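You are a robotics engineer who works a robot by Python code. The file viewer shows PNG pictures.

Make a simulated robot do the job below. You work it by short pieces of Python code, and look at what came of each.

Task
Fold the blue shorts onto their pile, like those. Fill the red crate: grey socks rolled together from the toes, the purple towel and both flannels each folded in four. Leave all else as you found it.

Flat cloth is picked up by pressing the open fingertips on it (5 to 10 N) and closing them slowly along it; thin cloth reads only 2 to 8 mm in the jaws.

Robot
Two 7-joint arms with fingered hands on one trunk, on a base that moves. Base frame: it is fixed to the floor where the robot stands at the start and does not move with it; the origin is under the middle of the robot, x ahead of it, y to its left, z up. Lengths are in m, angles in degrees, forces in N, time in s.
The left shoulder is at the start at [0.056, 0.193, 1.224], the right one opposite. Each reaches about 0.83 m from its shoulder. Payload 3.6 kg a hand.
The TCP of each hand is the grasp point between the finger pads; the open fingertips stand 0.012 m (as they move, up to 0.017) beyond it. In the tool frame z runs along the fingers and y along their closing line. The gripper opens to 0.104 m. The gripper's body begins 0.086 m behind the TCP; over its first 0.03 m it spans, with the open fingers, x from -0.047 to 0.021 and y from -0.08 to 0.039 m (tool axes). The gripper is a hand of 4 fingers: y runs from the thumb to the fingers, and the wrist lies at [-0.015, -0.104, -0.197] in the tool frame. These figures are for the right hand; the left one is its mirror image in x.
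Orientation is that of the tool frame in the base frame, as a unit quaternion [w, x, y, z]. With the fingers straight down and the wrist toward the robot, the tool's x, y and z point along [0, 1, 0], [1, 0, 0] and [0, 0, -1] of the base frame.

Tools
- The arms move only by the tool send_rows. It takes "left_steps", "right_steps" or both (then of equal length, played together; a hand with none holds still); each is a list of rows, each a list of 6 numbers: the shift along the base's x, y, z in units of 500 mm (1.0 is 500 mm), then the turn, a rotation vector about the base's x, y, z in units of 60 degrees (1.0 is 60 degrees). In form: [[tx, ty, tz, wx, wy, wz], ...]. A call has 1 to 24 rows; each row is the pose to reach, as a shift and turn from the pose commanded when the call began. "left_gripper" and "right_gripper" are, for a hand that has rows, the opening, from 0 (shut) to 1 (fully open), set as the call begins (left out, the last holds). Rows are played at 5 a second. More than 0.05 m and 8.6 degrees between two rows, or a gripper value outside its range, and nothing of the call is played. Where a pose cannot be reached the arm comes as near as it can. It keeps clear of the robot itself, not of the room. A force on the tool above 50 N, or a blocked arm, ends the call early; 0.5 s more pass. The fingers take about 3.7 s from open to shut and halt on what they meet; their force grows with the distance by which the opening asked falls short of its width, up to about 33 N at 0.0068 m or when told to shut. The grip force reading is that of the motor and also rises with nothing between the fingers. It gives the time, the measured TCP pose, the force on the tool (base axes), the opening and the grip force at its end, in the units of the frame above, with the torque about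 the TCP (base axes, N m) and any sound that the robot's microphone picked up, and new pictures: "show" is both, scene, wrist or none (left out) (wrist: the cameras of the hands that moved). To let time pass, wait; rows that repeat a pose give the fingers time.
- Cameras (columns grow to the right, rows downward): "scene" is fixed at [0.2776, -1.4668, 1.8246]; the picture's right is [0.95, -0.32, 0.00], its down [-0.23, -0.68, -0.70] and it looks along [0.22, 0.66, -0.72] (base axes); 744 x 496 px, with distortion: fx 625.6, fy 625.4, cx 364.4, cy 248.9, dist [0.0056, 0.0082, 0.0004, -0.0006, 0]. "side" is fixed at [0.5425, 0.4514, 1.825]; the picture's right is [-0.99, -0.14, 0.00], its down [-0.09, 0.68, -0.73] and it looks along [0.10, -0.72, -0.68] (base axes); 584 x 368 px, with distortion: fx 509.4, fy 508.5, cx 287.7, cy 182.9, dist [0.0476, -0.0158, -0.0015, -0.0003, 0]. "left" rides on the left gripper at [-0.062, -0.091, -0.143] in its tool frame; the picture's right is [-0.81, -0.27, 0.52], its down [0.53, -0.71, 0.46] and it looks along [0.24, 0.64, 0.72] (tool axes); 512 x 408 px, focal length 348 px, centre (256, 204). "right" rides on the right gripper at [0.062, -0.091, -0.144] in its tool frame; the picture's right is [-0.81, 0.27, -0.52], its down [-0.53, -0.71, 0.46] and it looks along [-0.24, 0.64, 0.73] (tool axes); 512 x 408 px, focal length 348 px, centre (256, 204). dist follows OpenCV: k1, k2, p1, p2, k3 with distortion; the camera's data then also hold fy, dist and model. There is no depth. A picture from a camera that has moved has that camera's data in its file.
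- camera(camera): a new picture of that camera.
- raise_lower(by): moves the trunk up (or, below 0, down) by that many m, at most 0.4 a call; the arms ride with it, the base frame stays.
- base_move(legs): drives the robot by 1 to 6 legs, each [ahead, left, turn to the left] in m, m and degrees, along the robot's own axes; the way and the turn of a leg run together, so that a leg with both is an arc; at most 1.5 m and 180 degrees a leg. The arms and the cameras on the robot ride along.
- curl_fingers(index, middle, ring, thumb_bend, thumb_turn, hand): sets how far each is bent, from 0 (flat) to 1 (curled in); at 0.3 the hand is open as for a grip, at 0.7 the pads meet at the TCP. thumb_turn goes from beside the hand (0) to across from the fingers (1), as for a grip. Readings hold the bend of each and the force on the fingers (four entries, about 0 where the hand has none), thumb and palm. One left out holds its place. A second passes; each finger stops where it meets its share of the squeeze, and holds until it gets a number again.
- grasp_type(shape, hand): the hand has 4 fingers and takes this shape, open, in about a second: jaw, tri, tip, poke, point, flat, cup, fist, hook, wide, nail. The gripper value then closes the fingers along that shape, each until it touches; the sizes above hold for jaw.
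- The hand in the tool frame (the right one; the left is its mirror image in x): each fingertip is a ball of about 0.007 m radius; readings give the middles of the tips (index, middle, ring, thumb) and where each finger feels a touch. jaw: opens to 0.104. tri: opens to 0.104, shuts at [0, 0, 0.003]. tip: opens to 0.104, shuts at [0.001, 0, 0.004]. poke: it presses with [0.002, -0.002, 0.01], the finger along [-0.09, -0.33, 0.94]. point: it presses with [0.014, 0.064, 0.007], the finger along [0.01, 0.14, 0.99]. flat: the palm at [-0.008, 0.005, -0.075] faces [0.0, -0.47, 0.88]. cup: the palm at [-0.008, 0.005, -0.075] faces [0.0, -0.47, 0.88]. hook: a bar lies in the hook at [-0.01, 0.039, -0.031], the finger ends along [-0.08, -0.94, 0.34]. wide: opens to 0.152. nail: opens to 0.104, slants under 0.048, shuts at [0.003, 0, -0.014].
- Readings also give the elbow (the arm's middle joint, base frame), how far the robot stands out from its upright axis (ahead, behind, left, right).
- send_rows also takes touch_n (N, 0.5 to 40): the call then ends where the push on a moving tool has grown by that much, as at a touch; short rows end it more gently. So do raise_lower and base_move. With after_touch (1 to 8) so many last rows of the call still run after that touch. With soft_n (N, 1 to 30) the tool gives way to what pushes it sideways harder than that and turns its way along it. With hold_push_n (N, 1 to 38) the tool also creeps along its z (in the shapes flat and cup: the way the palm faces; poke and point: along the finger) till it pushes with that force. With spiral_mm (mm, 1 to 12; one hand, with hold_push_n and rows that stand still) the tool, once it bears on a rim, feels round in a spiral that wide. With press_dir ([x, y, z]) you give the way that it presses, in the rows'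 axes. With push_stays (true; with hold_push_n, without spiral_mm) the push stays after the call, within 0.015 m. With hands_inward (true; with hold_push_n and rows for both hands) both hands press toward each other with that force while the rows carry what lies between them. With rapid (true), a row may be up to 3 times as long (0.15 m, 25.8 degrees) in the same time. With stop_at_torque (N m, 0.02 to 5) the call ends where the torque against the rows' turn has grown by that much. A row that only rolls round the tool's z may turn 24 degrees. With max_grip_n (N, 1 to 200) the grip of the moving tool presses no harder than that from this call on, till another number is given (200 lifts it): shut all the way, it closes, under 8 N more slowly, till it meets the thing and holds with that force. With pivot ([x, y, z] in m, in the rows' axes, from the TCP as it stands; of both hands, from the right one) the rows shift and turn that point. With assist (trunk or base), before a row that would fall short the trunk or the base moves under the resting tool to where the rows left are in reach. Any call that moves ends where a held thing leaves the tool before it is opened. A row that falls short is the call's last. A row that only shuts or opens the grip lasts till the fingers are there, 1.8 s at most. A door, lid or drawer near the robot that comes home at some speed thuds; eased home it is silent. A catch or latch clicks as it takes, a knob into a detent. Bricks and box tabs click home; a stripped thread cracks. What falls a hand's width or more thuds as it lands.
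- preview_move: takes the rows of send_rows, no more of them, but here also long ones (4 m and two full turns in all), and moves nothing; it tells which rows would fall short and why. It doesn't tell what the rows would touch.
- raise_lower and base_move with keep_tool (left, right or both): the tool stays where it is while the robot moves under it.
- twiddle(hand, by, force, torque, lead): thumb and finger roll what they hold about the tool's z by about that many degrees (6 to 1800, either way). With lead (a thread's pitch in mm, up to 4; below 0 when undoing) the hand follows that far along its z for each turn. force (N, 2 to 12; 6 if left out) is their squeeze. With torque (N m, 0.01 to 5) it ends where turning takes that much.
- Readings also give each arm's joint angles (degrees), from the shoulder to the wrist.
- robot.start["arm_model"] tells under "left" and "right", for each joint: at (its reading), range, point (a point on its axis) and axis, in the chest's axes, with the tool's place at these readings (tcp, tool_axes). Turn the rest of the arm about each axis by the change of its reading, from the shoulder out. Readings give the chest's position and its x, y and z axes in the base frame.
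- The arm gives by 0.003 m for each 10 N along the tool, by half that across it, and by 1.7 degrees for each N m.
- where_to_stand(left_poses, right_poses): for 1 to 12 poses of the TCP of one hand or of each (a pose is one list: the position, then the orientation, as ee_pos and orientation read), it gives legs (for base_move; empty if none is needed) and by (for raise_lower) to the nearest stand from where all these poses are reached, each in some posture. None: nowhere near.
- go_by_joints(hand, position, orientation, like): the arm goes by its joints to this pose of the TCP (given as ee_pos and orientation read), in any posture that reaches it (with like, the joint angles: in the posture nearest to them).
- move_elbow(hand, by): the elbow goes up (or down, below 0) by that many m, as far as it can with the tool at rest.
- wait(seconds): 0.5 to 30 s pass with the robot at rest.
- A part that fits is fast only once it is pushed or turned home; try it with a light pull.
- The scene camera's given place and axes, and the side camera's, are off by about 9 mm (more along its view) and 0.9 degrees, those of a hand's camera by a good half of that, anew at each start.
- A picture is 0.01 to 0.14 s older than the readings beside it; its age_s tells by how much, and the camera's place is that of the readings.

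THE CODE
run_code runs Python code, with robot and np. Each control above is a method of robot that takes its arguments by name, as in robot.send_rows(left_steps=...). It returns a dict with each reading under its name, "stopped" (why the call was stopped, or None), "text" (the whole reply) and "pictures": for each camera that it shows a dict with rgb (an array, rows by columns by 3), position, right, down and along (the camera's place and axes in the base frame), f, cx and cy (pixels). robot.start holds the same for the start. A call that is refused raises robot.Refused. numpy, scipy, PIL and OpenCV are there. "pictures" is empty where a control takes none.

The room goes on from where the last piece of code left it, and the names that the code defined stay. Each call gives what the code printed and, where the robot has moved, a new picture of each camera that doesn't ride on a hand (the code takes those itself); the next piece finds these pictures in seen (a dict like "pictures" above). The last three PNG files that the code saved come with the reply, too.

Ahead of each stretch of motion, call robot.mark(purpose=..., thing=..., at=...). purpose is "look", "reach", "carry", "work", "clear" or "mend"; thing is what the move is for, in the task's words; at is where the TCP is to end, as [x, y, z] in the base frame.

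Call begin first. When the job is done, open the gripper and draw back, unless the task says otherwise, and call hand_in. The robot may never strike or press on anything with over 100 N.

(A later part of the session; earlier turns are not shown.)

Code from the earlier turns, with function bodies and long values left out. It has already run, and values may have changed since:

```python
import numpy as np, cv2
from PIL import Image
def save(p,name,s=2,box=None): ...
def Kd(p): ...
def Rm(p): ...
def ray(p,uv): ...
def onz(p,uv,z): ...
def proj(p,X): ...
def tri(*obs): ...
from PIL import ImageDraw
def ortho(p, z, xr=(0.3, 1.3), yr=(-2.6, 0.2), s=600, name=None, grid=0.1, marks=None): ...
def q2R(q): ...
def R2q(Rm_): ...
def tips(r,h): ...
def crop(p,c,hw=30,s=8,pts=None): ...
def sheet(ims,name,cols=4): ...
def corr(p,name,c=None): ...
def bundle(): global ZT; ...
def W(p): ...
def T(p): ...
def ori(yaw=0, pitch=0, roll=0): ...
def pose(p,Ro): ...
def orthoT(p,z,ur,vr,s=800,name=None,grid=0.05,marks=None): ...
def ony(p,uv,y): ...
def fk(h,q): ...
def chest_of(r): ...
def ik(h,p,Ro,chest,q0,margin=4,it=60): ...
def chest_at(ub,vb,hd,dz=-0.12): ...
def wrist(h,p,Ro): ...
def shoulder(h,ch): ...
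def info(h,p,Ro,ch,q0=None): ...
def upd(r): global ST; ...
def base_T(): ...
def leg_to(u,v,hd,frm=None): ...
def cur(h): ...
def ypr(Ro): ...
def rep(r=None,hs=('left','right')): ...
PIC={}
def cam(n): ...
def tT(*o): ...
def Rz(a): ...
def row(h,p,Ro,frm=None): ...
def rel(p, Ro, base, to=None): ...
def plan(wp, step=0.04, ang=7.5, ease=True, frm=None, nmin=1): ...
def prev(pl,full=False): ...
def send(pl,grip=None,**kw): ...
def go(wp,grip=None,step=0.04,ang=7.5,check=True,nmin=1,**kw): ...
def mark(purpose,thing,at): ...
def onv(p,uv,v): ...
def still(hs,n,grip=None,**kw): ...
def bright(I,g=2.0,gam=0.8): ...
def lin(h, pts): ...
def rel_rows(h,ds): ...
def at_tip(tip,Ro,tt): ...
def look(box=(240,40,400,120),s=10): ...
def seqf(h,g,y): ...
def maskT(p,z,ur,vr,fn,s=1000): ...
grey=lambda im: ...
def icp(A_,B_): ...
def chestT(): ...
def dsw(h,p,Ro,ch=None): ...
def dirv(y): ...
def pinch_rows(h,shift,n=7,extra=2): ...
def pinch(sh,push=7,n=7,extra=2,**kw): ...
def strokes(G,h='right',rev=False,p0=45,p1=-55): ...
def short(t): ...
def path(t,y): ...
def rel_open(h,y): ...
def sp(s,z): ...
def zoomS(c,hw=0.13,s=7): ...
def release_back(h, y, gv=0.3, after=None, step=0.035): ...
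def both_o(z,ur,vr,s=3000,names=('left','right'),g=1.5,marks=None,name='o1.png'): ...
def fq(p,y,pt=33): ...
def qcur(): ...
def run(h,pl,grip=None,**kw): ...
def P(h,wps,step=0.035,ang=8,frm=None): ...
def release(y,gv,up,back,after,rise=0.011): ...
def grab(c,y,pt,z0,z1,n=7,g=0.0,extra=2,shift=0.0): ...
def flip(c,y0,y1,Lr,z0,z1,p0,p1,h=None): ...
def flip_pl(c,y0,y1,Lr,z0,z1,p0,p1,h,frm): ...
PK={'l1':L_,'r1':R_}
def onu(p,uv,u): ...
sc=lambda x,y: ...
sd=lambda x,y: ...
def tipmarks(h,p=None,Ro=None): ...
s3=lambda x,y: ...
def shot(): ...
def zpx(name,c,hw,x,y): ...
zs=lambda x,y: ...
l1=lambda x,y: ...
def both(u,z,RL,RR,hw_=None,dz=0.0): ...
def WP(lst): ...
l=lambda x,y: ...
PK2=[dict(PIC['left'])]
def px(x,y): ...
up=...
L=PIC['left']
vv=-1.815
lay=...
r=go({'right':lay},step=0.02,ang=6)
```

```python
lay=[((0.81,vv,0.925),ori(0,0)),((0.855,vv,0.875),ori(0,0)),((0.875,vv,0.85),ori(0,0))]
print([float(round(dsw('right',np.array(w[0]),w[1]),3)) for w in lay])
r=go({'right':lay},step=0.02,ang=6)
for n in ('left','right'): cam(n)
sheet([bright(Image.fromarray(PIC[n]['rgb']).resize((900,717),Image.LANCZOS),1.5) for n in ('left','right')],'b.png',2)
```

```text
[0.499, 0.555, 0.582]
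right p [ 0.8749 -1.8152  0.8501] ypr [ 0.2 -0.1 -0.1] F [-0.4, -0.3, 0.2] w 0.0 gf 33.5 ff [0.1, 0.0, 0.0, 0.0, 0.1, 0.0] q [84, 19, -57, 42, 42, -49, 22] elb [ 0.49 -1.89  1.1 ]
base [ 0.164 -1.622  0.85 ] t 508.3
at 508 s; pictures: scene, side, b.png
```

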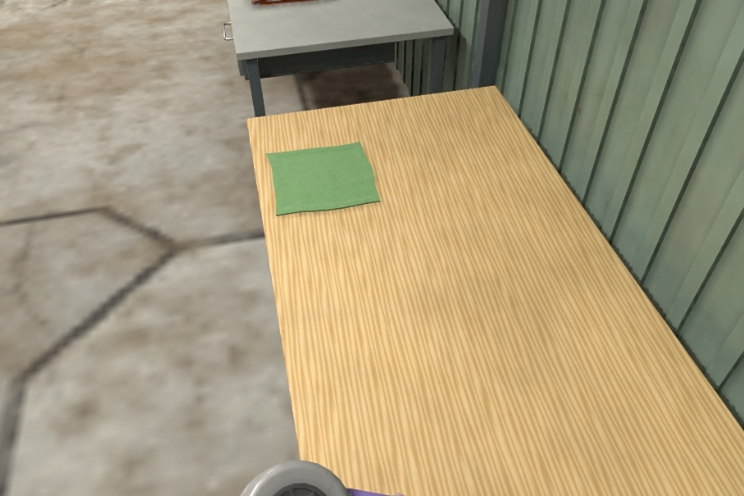

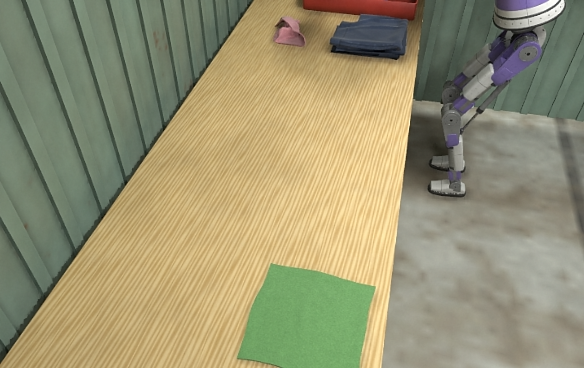

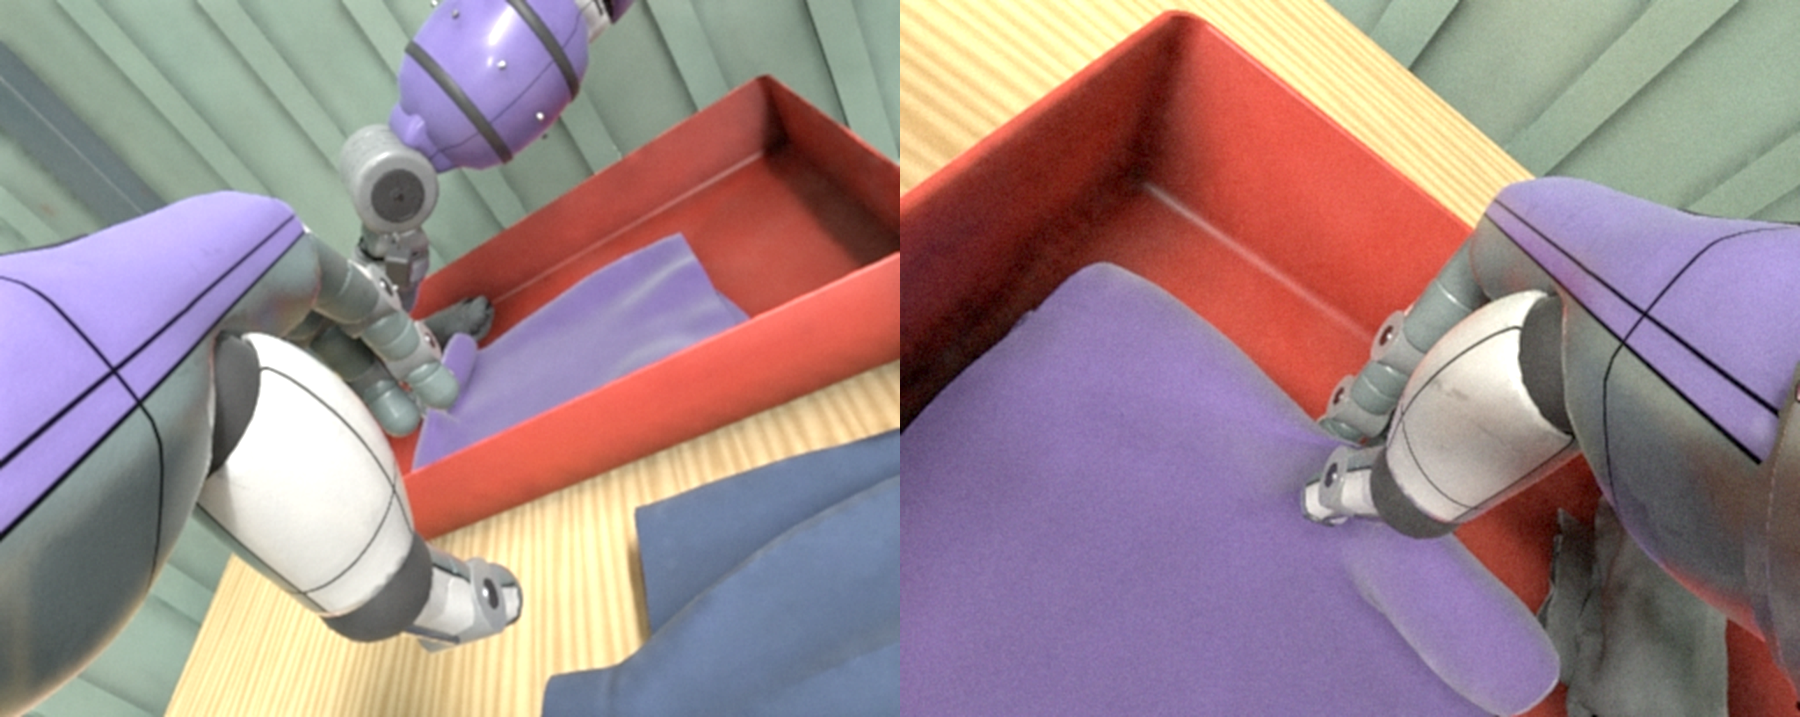

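```python
both_o(0.825,(0.46,0.99),(-2.04,-1.68),s=1700,names=('left','right'),g=1.5,marks=tipmarks('right'),name='o1.png')
```

```text
at 508 s; pictures: o1.png
```

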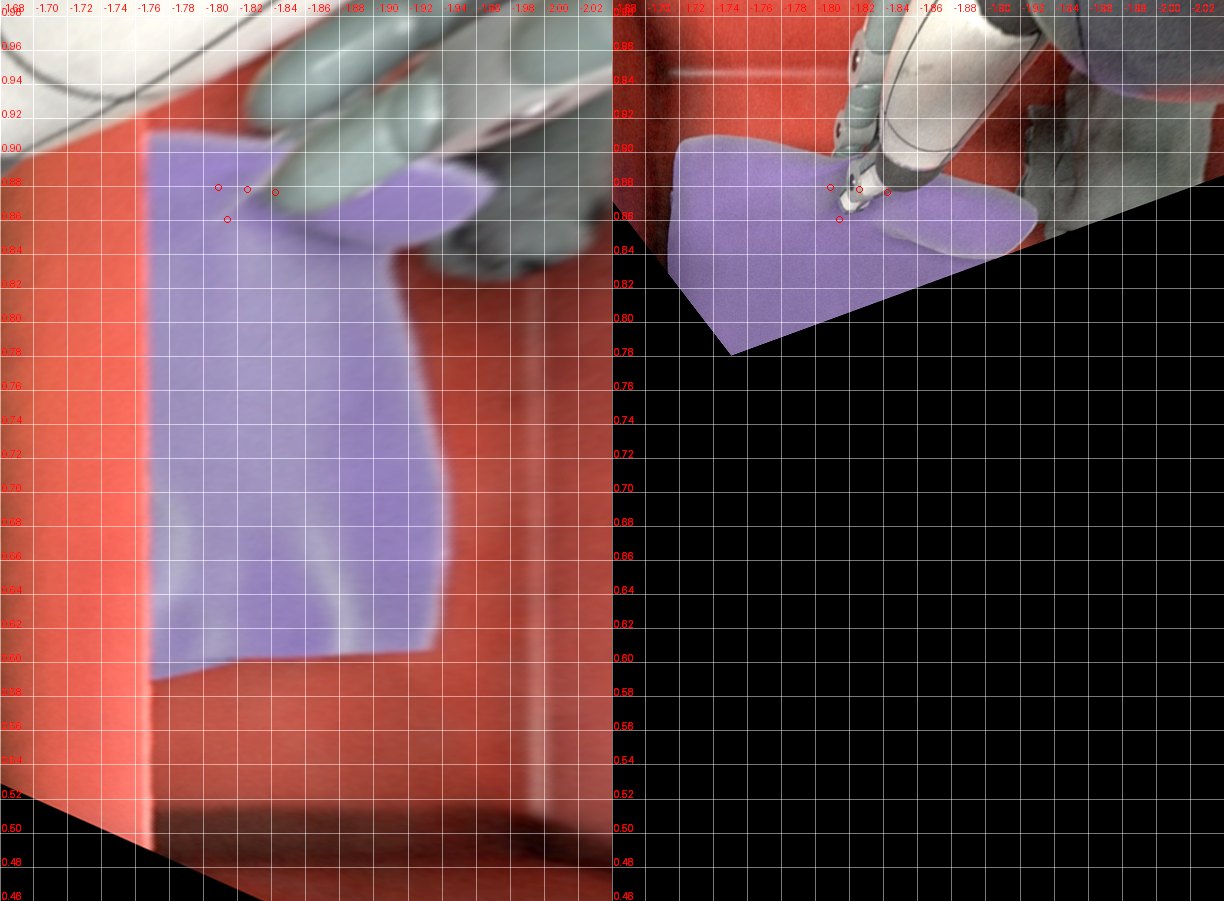

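```python
mark('carry','purple towel',[0.90,-1.817,0.843])
r=upd(robot.base_move(legs=[leg_to(0.31,-1.58,0)],keep_tool='right')); rep(r,['left','right']); print(r.get('stopped'))
wr=[(np.array([0.89,-1.817,0.847]),ori(3,-6)),(np.array([0.90,-1.818,0.843]),ori(7,-13))]
print([float(round(dsw('right',*w),3)) for w in wr])
r=go({'right':wr},step=0.012,ang=5)
for n in ('left','right'): cam(n)
sheet([bright(Image.fromarray(PIC[n]['rgb']).resize((900,717),Image.LANCZOS),1.5) for n in ('left','right')],'b.png',2)
```

```text
left p [ 0.8331 -1.4587  1.0399] ypr [-78.9  20.3   0.1] F [-0.3, 0.3, 0.0] w 0.0524 gf 0.2 ff [0.1, 0.1, 0.0, 0.0, 0.0, 0.1] q [-45, 130, 50, 91, -10, 41, 93] elb [ 0.58 -1.17  1.29]
right p [ 0.8753 -1.8164  0.8505] ypr [-0.2  0.1 -0.1] F [-0.3, 0.0, 0.3] w 0.0 gf 33.4 ff [0.0, 0.0, 0.0, 0.1, 0.0, 0.1] q [66, 48, -58, 95, 35, -60, 47] elb [ 0.53 -1.99  1.08]
base [ 0.31 -1.58 -0.25] t 512.3 
None
[0.481, 0.515]
right p [ 0.8996 -1.8181  0.8434] ypr [  6.8 -12.7   0.2] F [-0.3, 0.0, 0.7] w 0.0 gf 32.7 ff [0.0, 0.1, 0.0, 0.0, 0.0, 0.1] q [76, 39, -60, 74, 53, -65, 24] elb [ 0.58 -1.95  1.09]
base [ 0.31 -1.58 -0.25] t 513.8
at 514 s; pictures: scene, side, b.png
```

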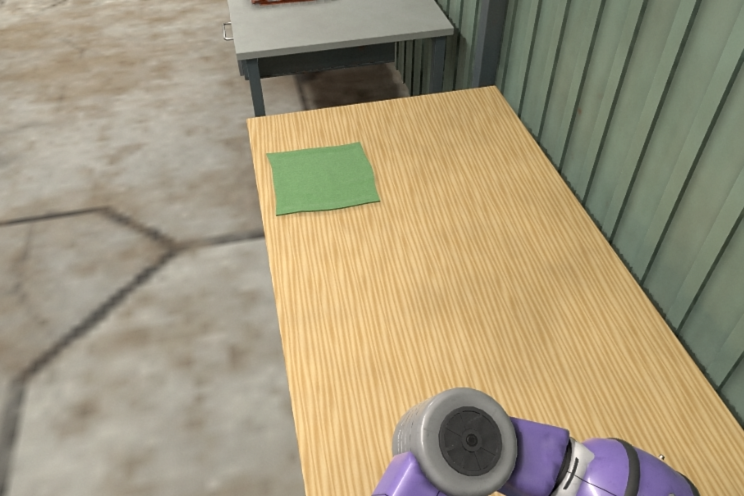

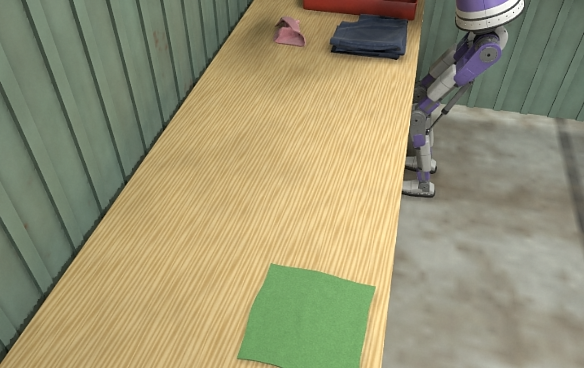

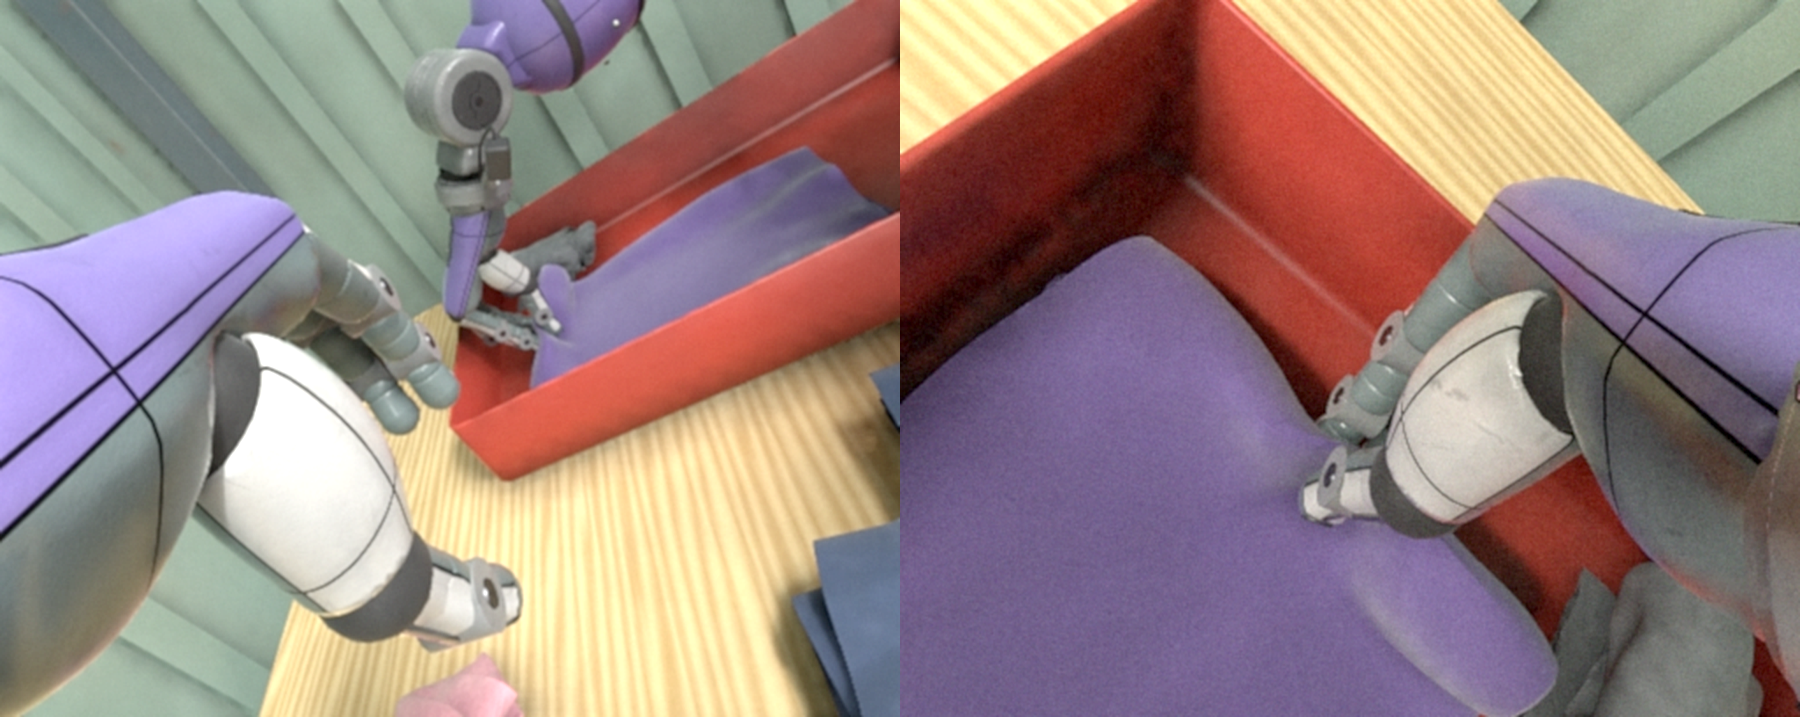

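```python
p,Ro=cur('right')
p1=[(p+[a,b,z],ori(y,pt)) for a,b,z,y,pt in ((0,0,0.002,7,-12),(0,0,0.004,7,-11),(0.0,0,0.006,7,-10),(0.0,0,0.009,7,-9),(0.001,0,0.014,6,-8),(0.002,0,0.024,6,-7),(0.002,0,0.04,5,-6),(0.0,0,0.062,4,-5),(-0.004,0,0.08,3,-4),(-0.006,0,0.09,2,-3))]
mark('clear','purple towel',p1[-1][0])
r=run('right',p1,0.26)
for n in ('left','right'): cam(n)
sheet([bright(Image.fromarray(PIC[n]['rgb']).resize((900,717),Image.LANCZOS),1.5) for n in ('left','right')],'b.png',2)
both_o(0.825,(0.46,0.99),(-2.04,-1.68),s=1700,names=('left','right'),g=1.5,marks=tipmarks('right'),name='o1.png')
```

```text
right p [ 0.8933 -1.8181  0.9328] ypr [ 2.3 -3.4 -0.4] F [-0.3, 0.1, 0.2] w 0.0289 gf 0.0 ff [0.0, 0.0, 0.0, 0.0, 0.1, 0.0] q [78, 48, -57, 94, 48, -70, 38] elb [ 0.56 -1.99  1.11]
base [ 0.31 -1.58 -0.25] t 516.4
at 516 s; pictures: scene, side, b.png, o1.png
```

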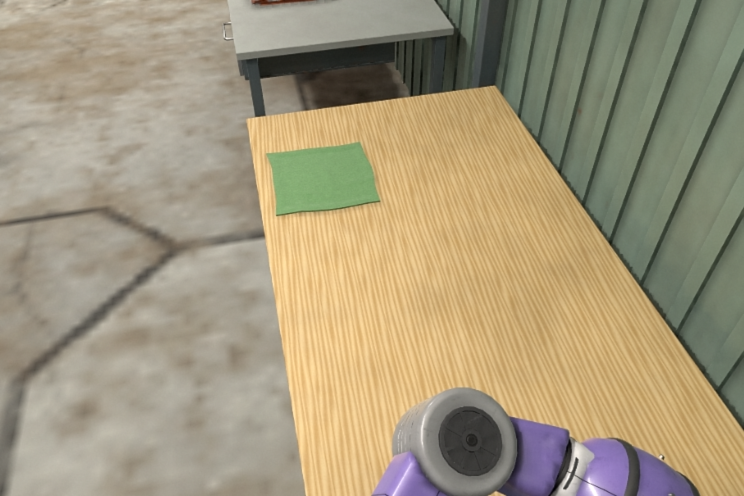

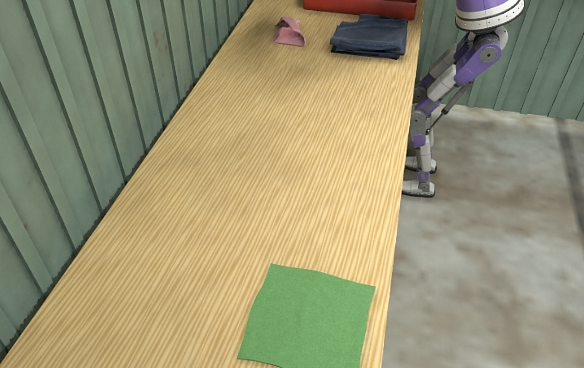

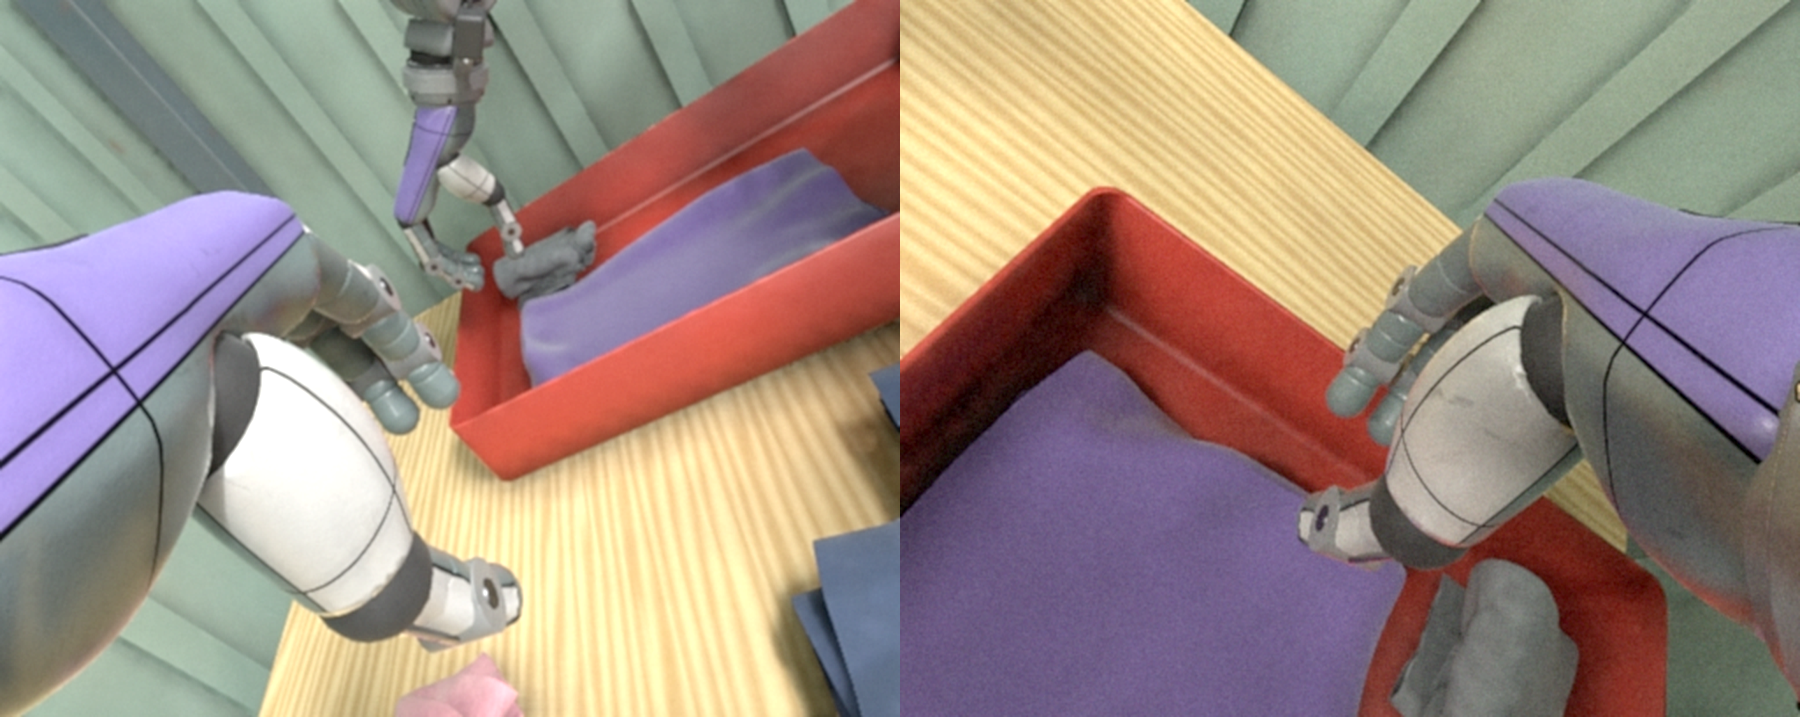

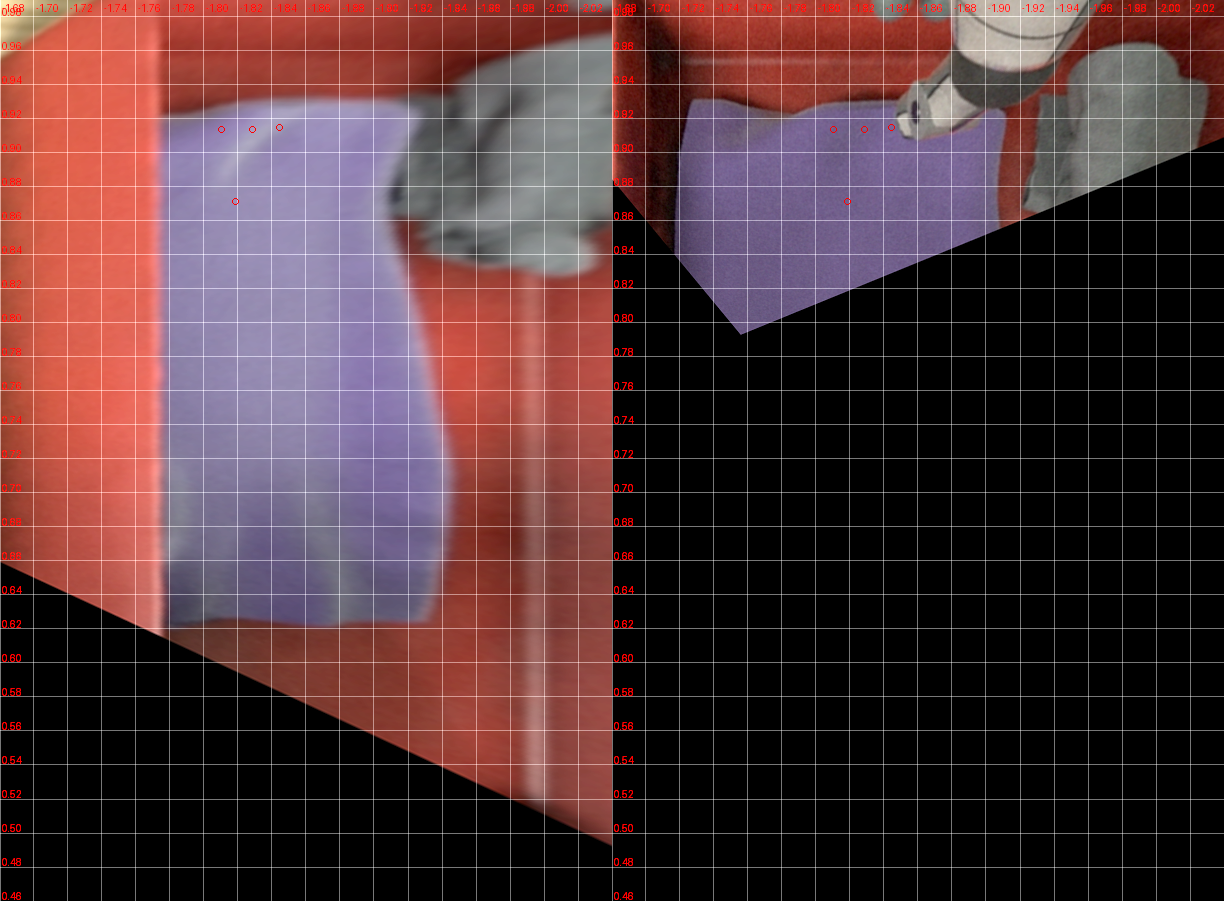

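```python
print(type(PK), len(PK))
items=list(PK.values()) if isinstance(PK,dict) else list(PK)
items+=PK2
ims=[]
for p in items:
    a=proj(p,W(np.array([0.95,-1.46,0.815]))); d=np.linalg.norm(W(np.array([0.95,-1.46,0.815]))-p['position']); k_=int(0.16*p['f']/d)
    print(T(np.array(p['position'])).round(3),a,d)
    ims.append(bright(Image.fromarray(p['rgb']).crop((int(a[0])-k_,int(a[1])-k_,int(a[0])+k_,int(a[1])+k_)).resize((640,640),Image.BICUBIC),1.15))
sheet(ims,'z.png',3)
```

```text
<class 'dict'> 6
[ 0.633 -1.441  1.154] [170.9092 402.8252] 0.4638777039594216
[ 0.715 -1.936  1.19 ] [331.4242  -9.7732] 0.6501968607514284
[ 0.787 -1.98   1.126] [295.8487 -46.4846] 0.6275532575035102
[ 0.634 -1.441  1.153] [170.815 402.712] 0.463748617979661
[ 0.662 -1.455  1.164] [263.5998 232.3997] 0.45209366853151056
[ 0.672 -1.824  1.166] [70.1333 24.7024] 0.5767577773097371
[ 0.586 -1.267  1.145] [383.1591 260.7411] 0.5280072451023587
at 516 s; pictures: z.png
```

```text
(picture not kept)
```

```python
wl=[(np.array([0.84,-1.40,0.98]),ori(-50,12)),(np.array([0.865,-1.355,0.905]),ori(-22,3))]
mark('reach','pink flannel',[0.895,-1.375,0.82])
r=go({'left':wl},grip={'left':0.5},step=0.035,ang=7)
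for n in ('left','side'): cam(n)
PK2.append(dict(PIC['left']))
bright(Image.fromarray(PIC['left']['rgb']).resize((1280,1020),Image.LANCZOS),1.2).save('b.png')
bright(orthoT(PIC['left'],0.808,(0.84,1.08),(-1.62,-1.30),3500,grid=0.02,marks=tipmarks('left')),1.2).save('o1.png')
```

```text
left p [ 0.8652 -1.3544  0.9052] ypr [-22.1   3.    0.2] F [-0.2, 0.2, 0.2] w 0.0524 gf 0.0 ff [0.0, 0.0, 0.1, 0.0, 0.0, 0.1] q [-39, 144, 17, 100, 3, -10, 122] elb [ 0.61 -1.21  1.32]
base [ 0.31 -1.58 -0.25] t 519.0
at 519 s; pictures: scene, side, b.png, o1.png
```

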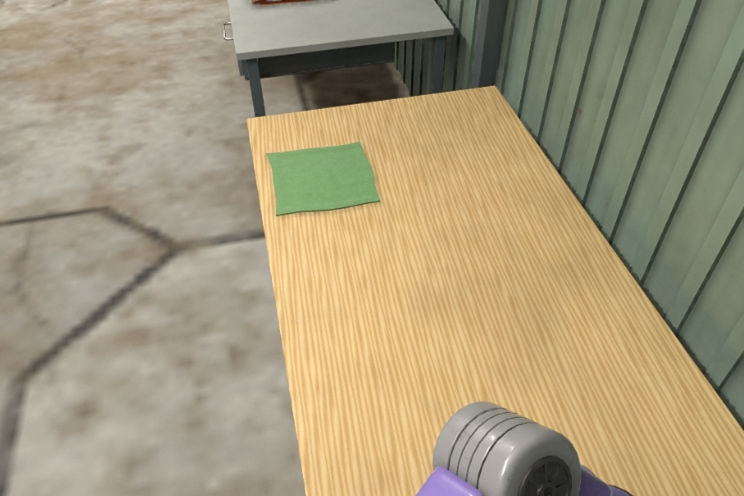

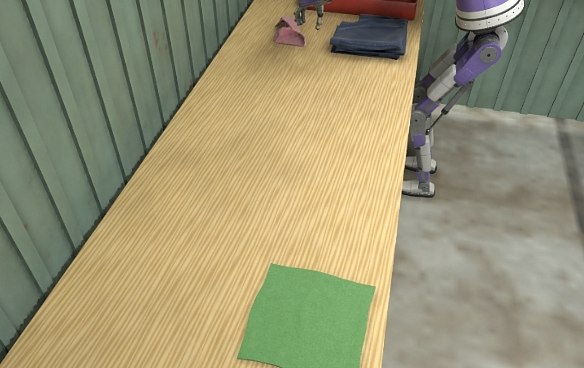

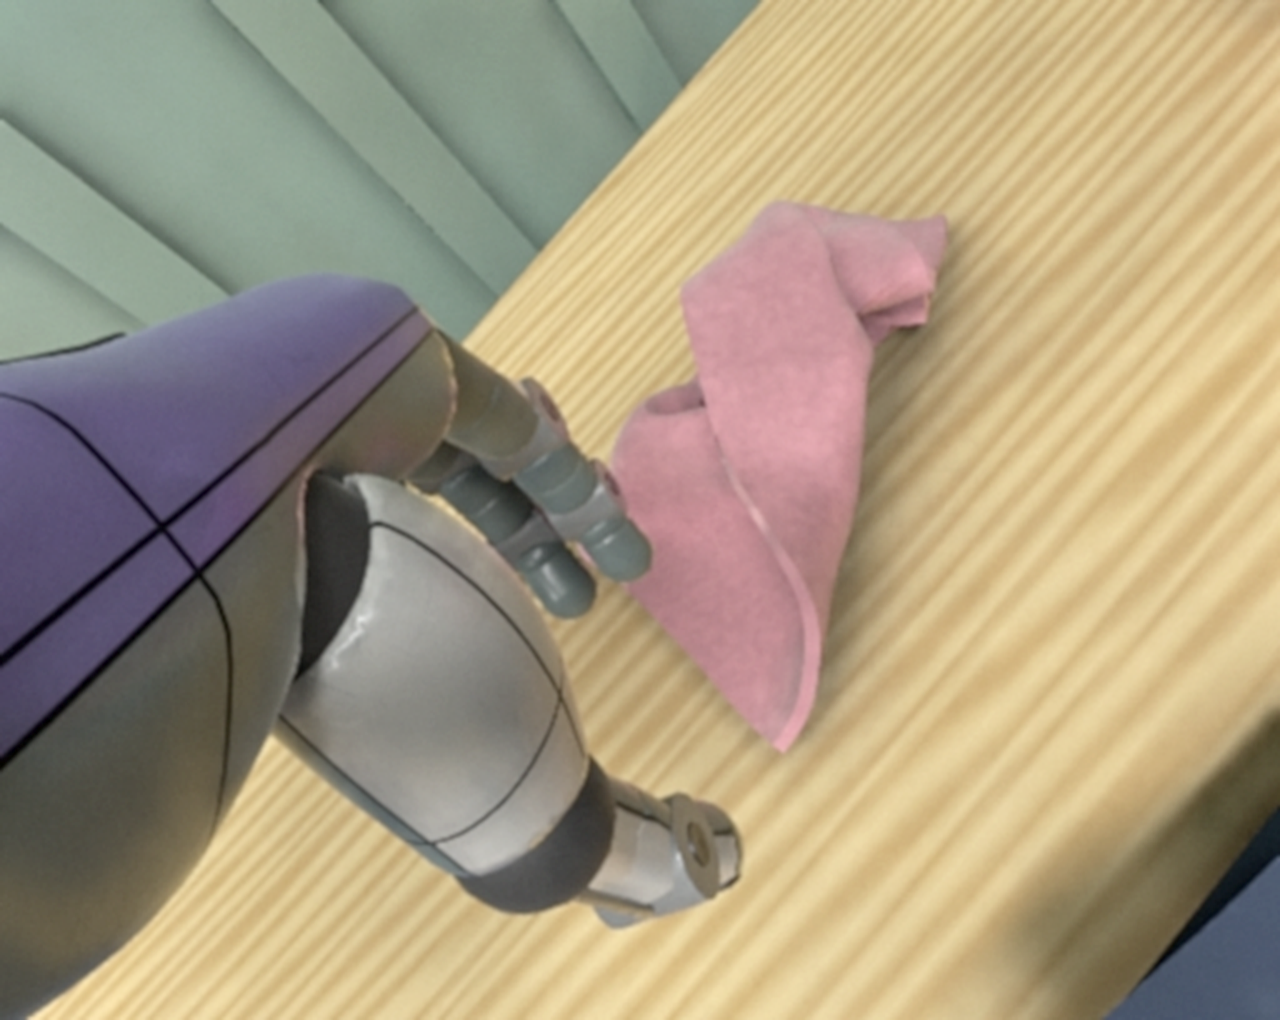

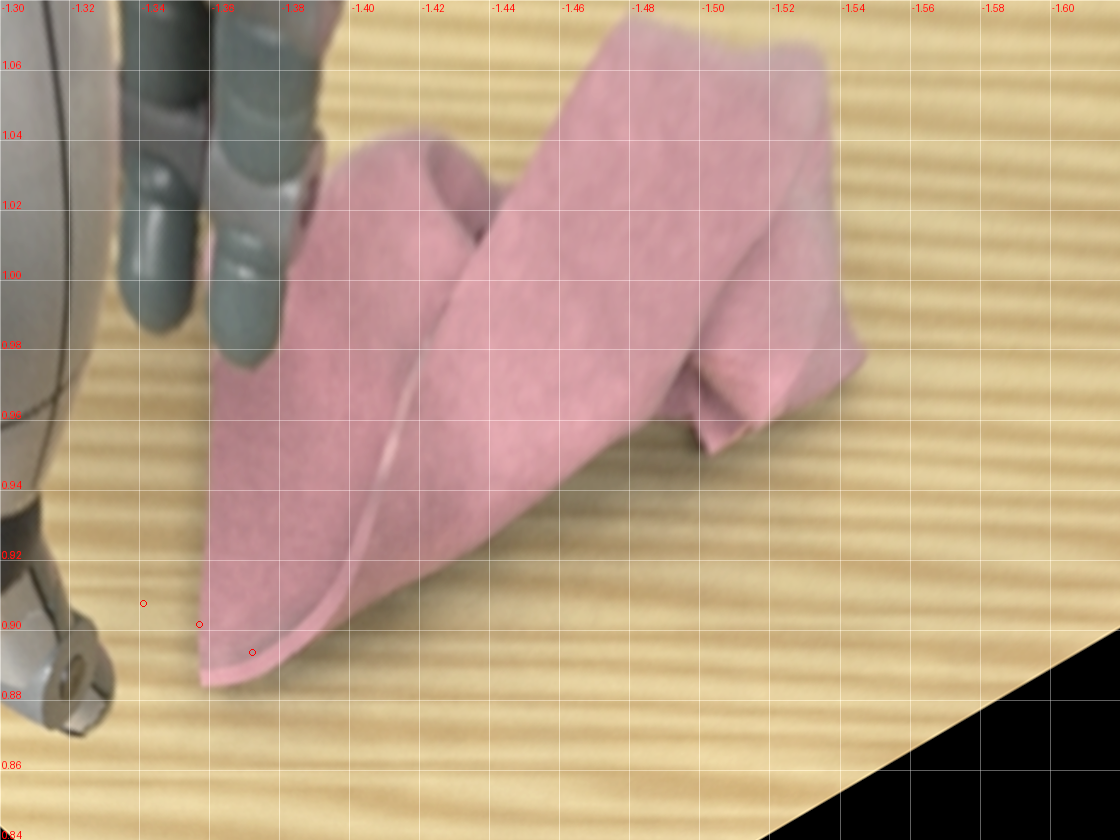

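```python
Ln=PK2[-1]
edge=np.array([(783,750),(803,722),(815,680),(816,630),(800,582),(760,522),(722,455),(702,390),(684,296)])/2.5-0.3
views=[PK2[0],list(PK.values())[4],PIC['side']]
ims=[]
for p in views:
    a=proj(p,W(np.array([0.94,-1.41,0.815]))); d=np.linalg.norm(W(np.array([0.94,-1.41,0.815]))-p['position']); k_=int(0.11*p['f']/d)
    x0,y0=int(a[0])-k_,int(a[1])-k_; s=660/(2*k_)
    I=bright(Image.fromarray(p['rgb']).crop((x0,y0,x0+2*k_,y0+2*k_)).resize((660,660),Image.BICUBIC),1.15); D=ImageDraw.Draw(I)
    for z,col in ((0.808,(255,0,0)),(0.82,(0,200,0)),(0.832,(0,0,255)),(0.844,(0,0,0))):
        q=proj(p,onz(Ln,edge,z)); q=(q+0.5-[x0,y0])*s
        for e in q: D.ellipse([e[0]-2,e[1]-2,e[0]+2,e[1]+2],fill=col)
    ims.append(I)
sheet(ims,'z.png',3)
for z in (0.808,0.82,0.832,0.844): print(z,T(onz(Ln,edge,z))[:,:2].round(3).tolist())
```

```text
0.808 [[0.885, -1.358], [0.885, -1.368], [0.891, -1.38], [0.903, -1.392], [0.919, -1.402], [0.948, -1.41], [0.984, -1.423], [1.018, -1.442], [1.069, -1.476]]
0.82 [[0.878, -1.359], [0.879, -1.369], [0.884, -1.38], [0.895, -1.392], [0.91, -1.4], [0.938, -1.409], [0.972, -1.421], [1.004, -1.438], [1.053, -1.471]]
0.832 [[0.871, -1.36], [0.872, -1.369], [0.877, -1.38], [0.887, -1.391], [0.902, -1.399], [0.928, -1.407], [0.96, -1.418], [0.99, -1.435], [1.037, -1.466]]
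0.844 [[0.864, -1.361], [0.865, -1.37], [0.87, -1.38], [0.879, -1.39], [0.893, -1.398], [0.918, -1.405], [0.948, -1.416], [0.977, -1.432], [1.02, -1.46]]
at 519 s; pictures: z.png
```

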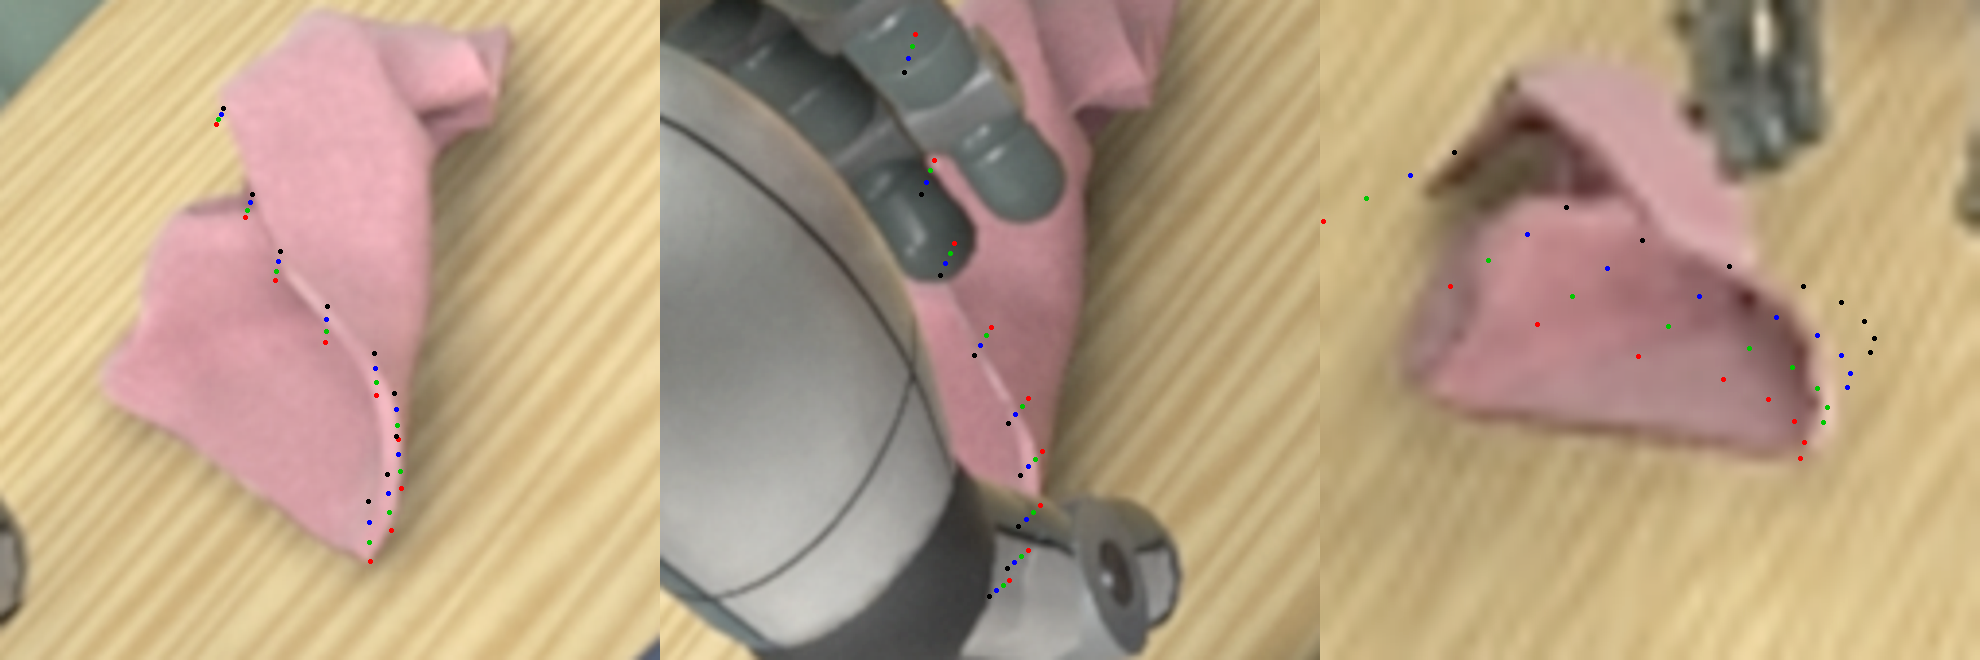

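```python
c=np.array([0.893,-1.382,0])
wl=[(c+[-0.008,0.006,0.86],ori(-2,1)),(c+[0,0,0.835],ori(8,1)),(c+[0,0,0.8185],ori(10,1))]
print(prev(plan({'left':wl},0.025,7)))
r=go({'left':wl},grip={'left':0.4},step=0.022,ang=7)
print(tipmarks('left').round(4))
cam('left'); I1=bright(Image.fromarray(PIC['left']['rgb']).resize((900,717),Image.LANCZOS),1.2); I1.save('b.png')
```

```text
every row is in reach
left p [ 0.8933 -1.3822  0.8183] ypr [10.4  1.  -0.2] F [-0.1, 0.5, 0.1] w 0.0401 gf 0.0 ff [0.0, 0.0, 0.0, 0.0, 0.1, 0.0] q [-66, 147, 45, 89, 37, -42, 106] elb [ 0.64 -1.24  1.21]
base [ 0.31 -1.58 -0.25] t 520.8 
[[ 0.9222 -1.3828  0.8145]
 [ 0.9192 -1.3656  0.8153]
 [ 0.9171 -1.349   0.8179]
 [ 0.8658 -1.3877  0.8154]]
at 521 s; pictures: scene, side, b.png
```

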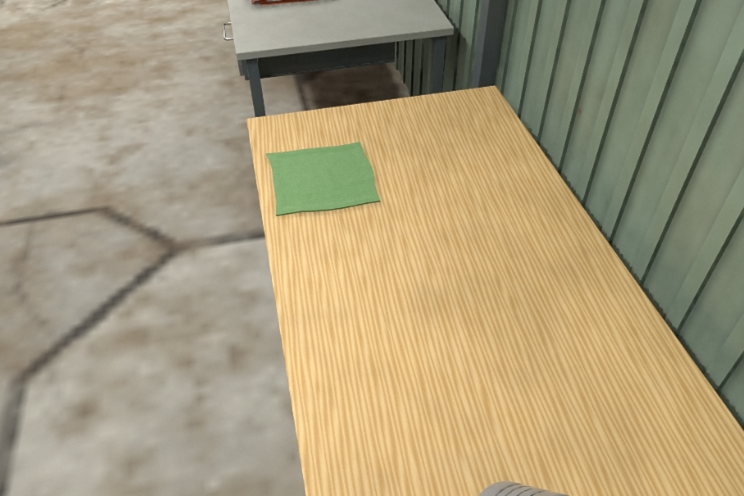

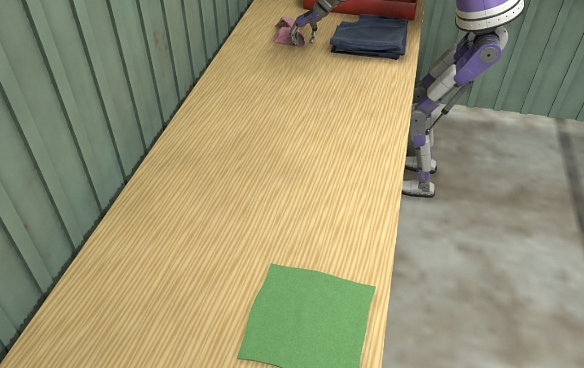

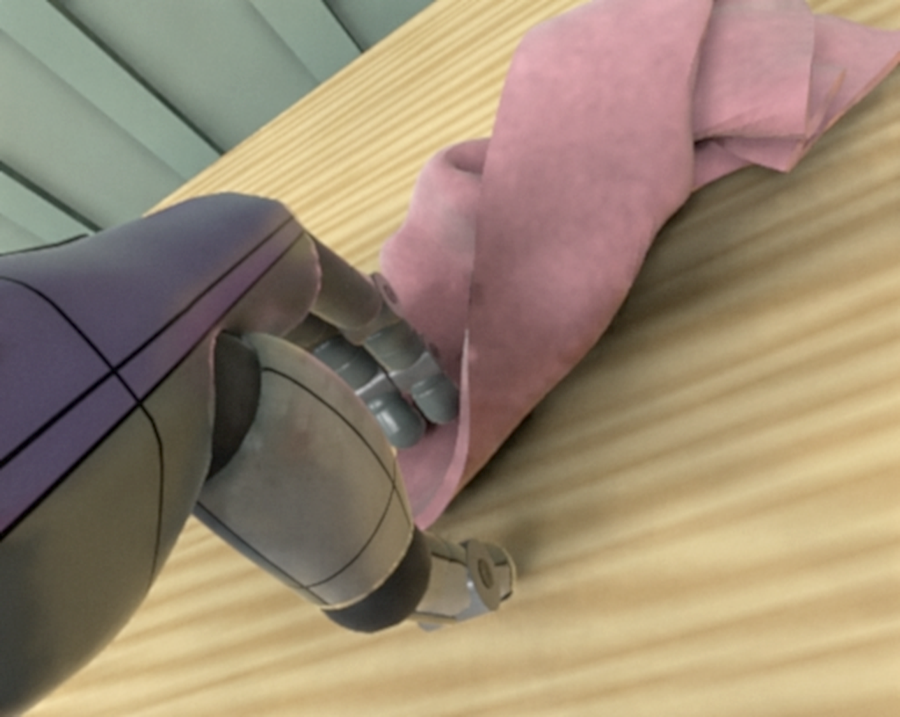

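```python
mark('work','pink flannel',c+[0,0,0.816])
r=pinch({'left':[0.0,0,-0.002]},push=4,n=7,extra=2)
print(tipmarks('left').round(4))
cam('left'); I1=bright(Image.fromarray(PIC['left']['rgb']).resize((900,717),Image.LANCZOS),1.2); I1.save('b.png')
```

```text
left p [ 0.8918 -1.3815  0.8158] ypr [10.3  1.1 -0.2] F [0.0, 1.4, 2.8] w 0.0 gf 33.0 ff [0.0, 0.0, 0.0, 0.1, 0.0, 0.1] q [-66, 147, 45, 89, 36, -42, 107] elb [ 0.64 -1.24  1.21]
base [ 0.31 -1.58 -0.25] t 524.1 
[[ 0.9002 -1.387   0.8111]
 [ 0.892  -1.3722  0.8114]
 [ 0.887  -1.3536  0.816 ]
 [ 0.8889 -1.3829  0.8115]]
at 524 s; pictures: scene, side, b.png
```

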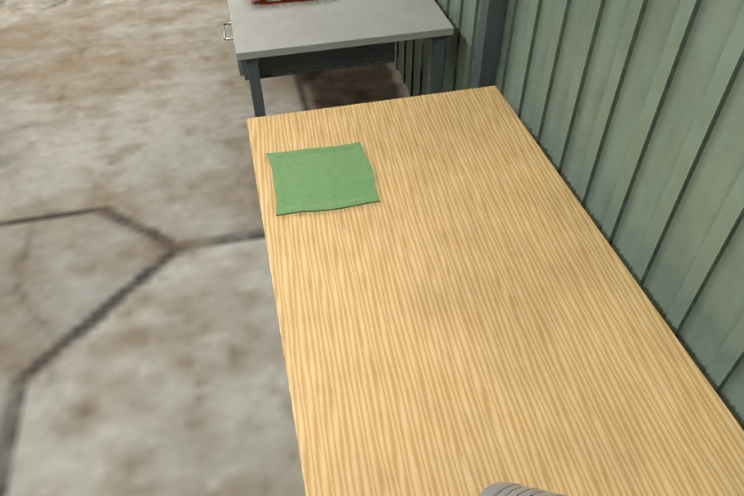

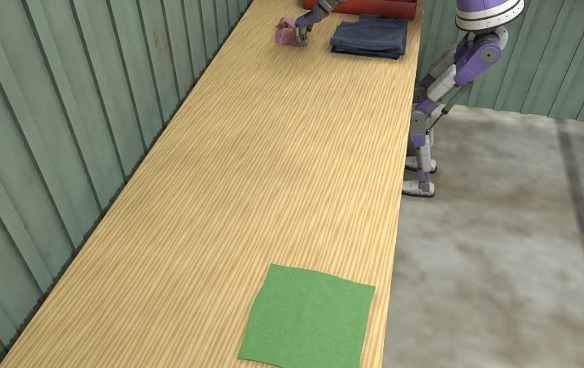

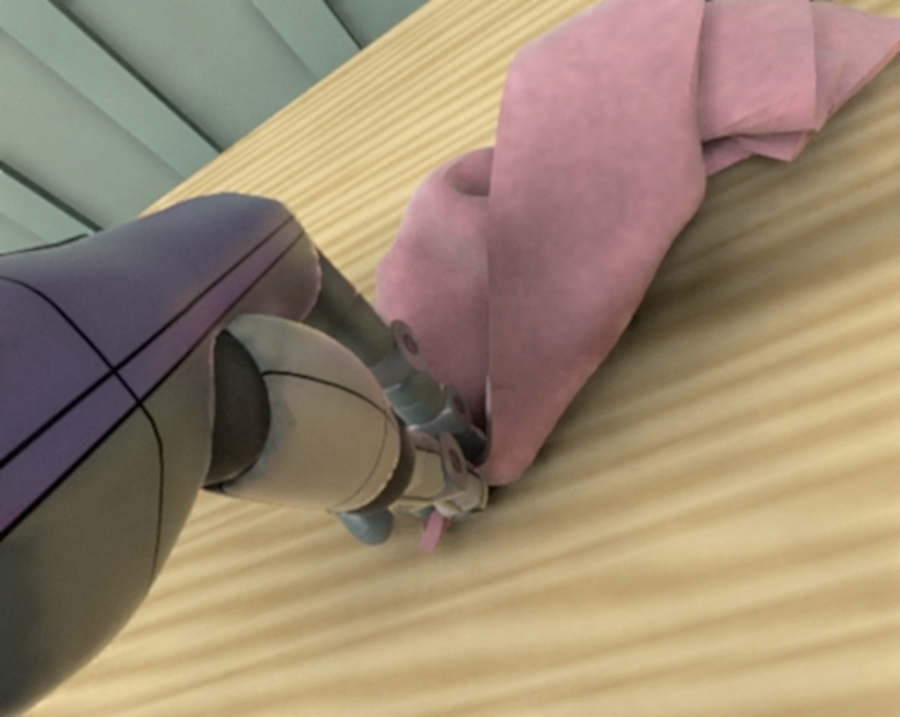

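```python
p,Ro=cur('left')
wl=[(p+[0.003,-0.004,0.03],Ro),(p+[0.012,-0.015,0.10],ori(6,5))]
mark('carry','pink flannel',[0.90,-1.39,1.21])
r=go({'left':wl},step=0.022,ang=7)
for n in ('left','side'): cam(n)
I1=bright(Image.fromarray(PIC['left']['rgb']).resize((900,717),Image.LANCZOS),1.2); I1.save('b.png')
print(tipmarks('left').round(4))
```

```text
left p [ 0.9042 -1.3976  0.9139] ypr [5.9 4.9 0. ] F [-0.1, 0.2, 0.5] w 0.0 gf 32.8 ff [0.1, 0.0, 0.0, 0.0, 0.0, 0.0] q [-53, 144, 45, 99, 42, -45, 100] elb [ 0.63 -1.22  1.27]
base [ 0.31 -1.58 -0.25] t 525.7 
[[ 0.9124 -1.4037  0.9096]
 [ 0.9053 -1.3882  0.9097]
 [ 0.9015 -1.3694  0.9142]
 [ 0.9015 -1.3987  0.9094]]
at 526 s; pictures: scene, side, b.png
```

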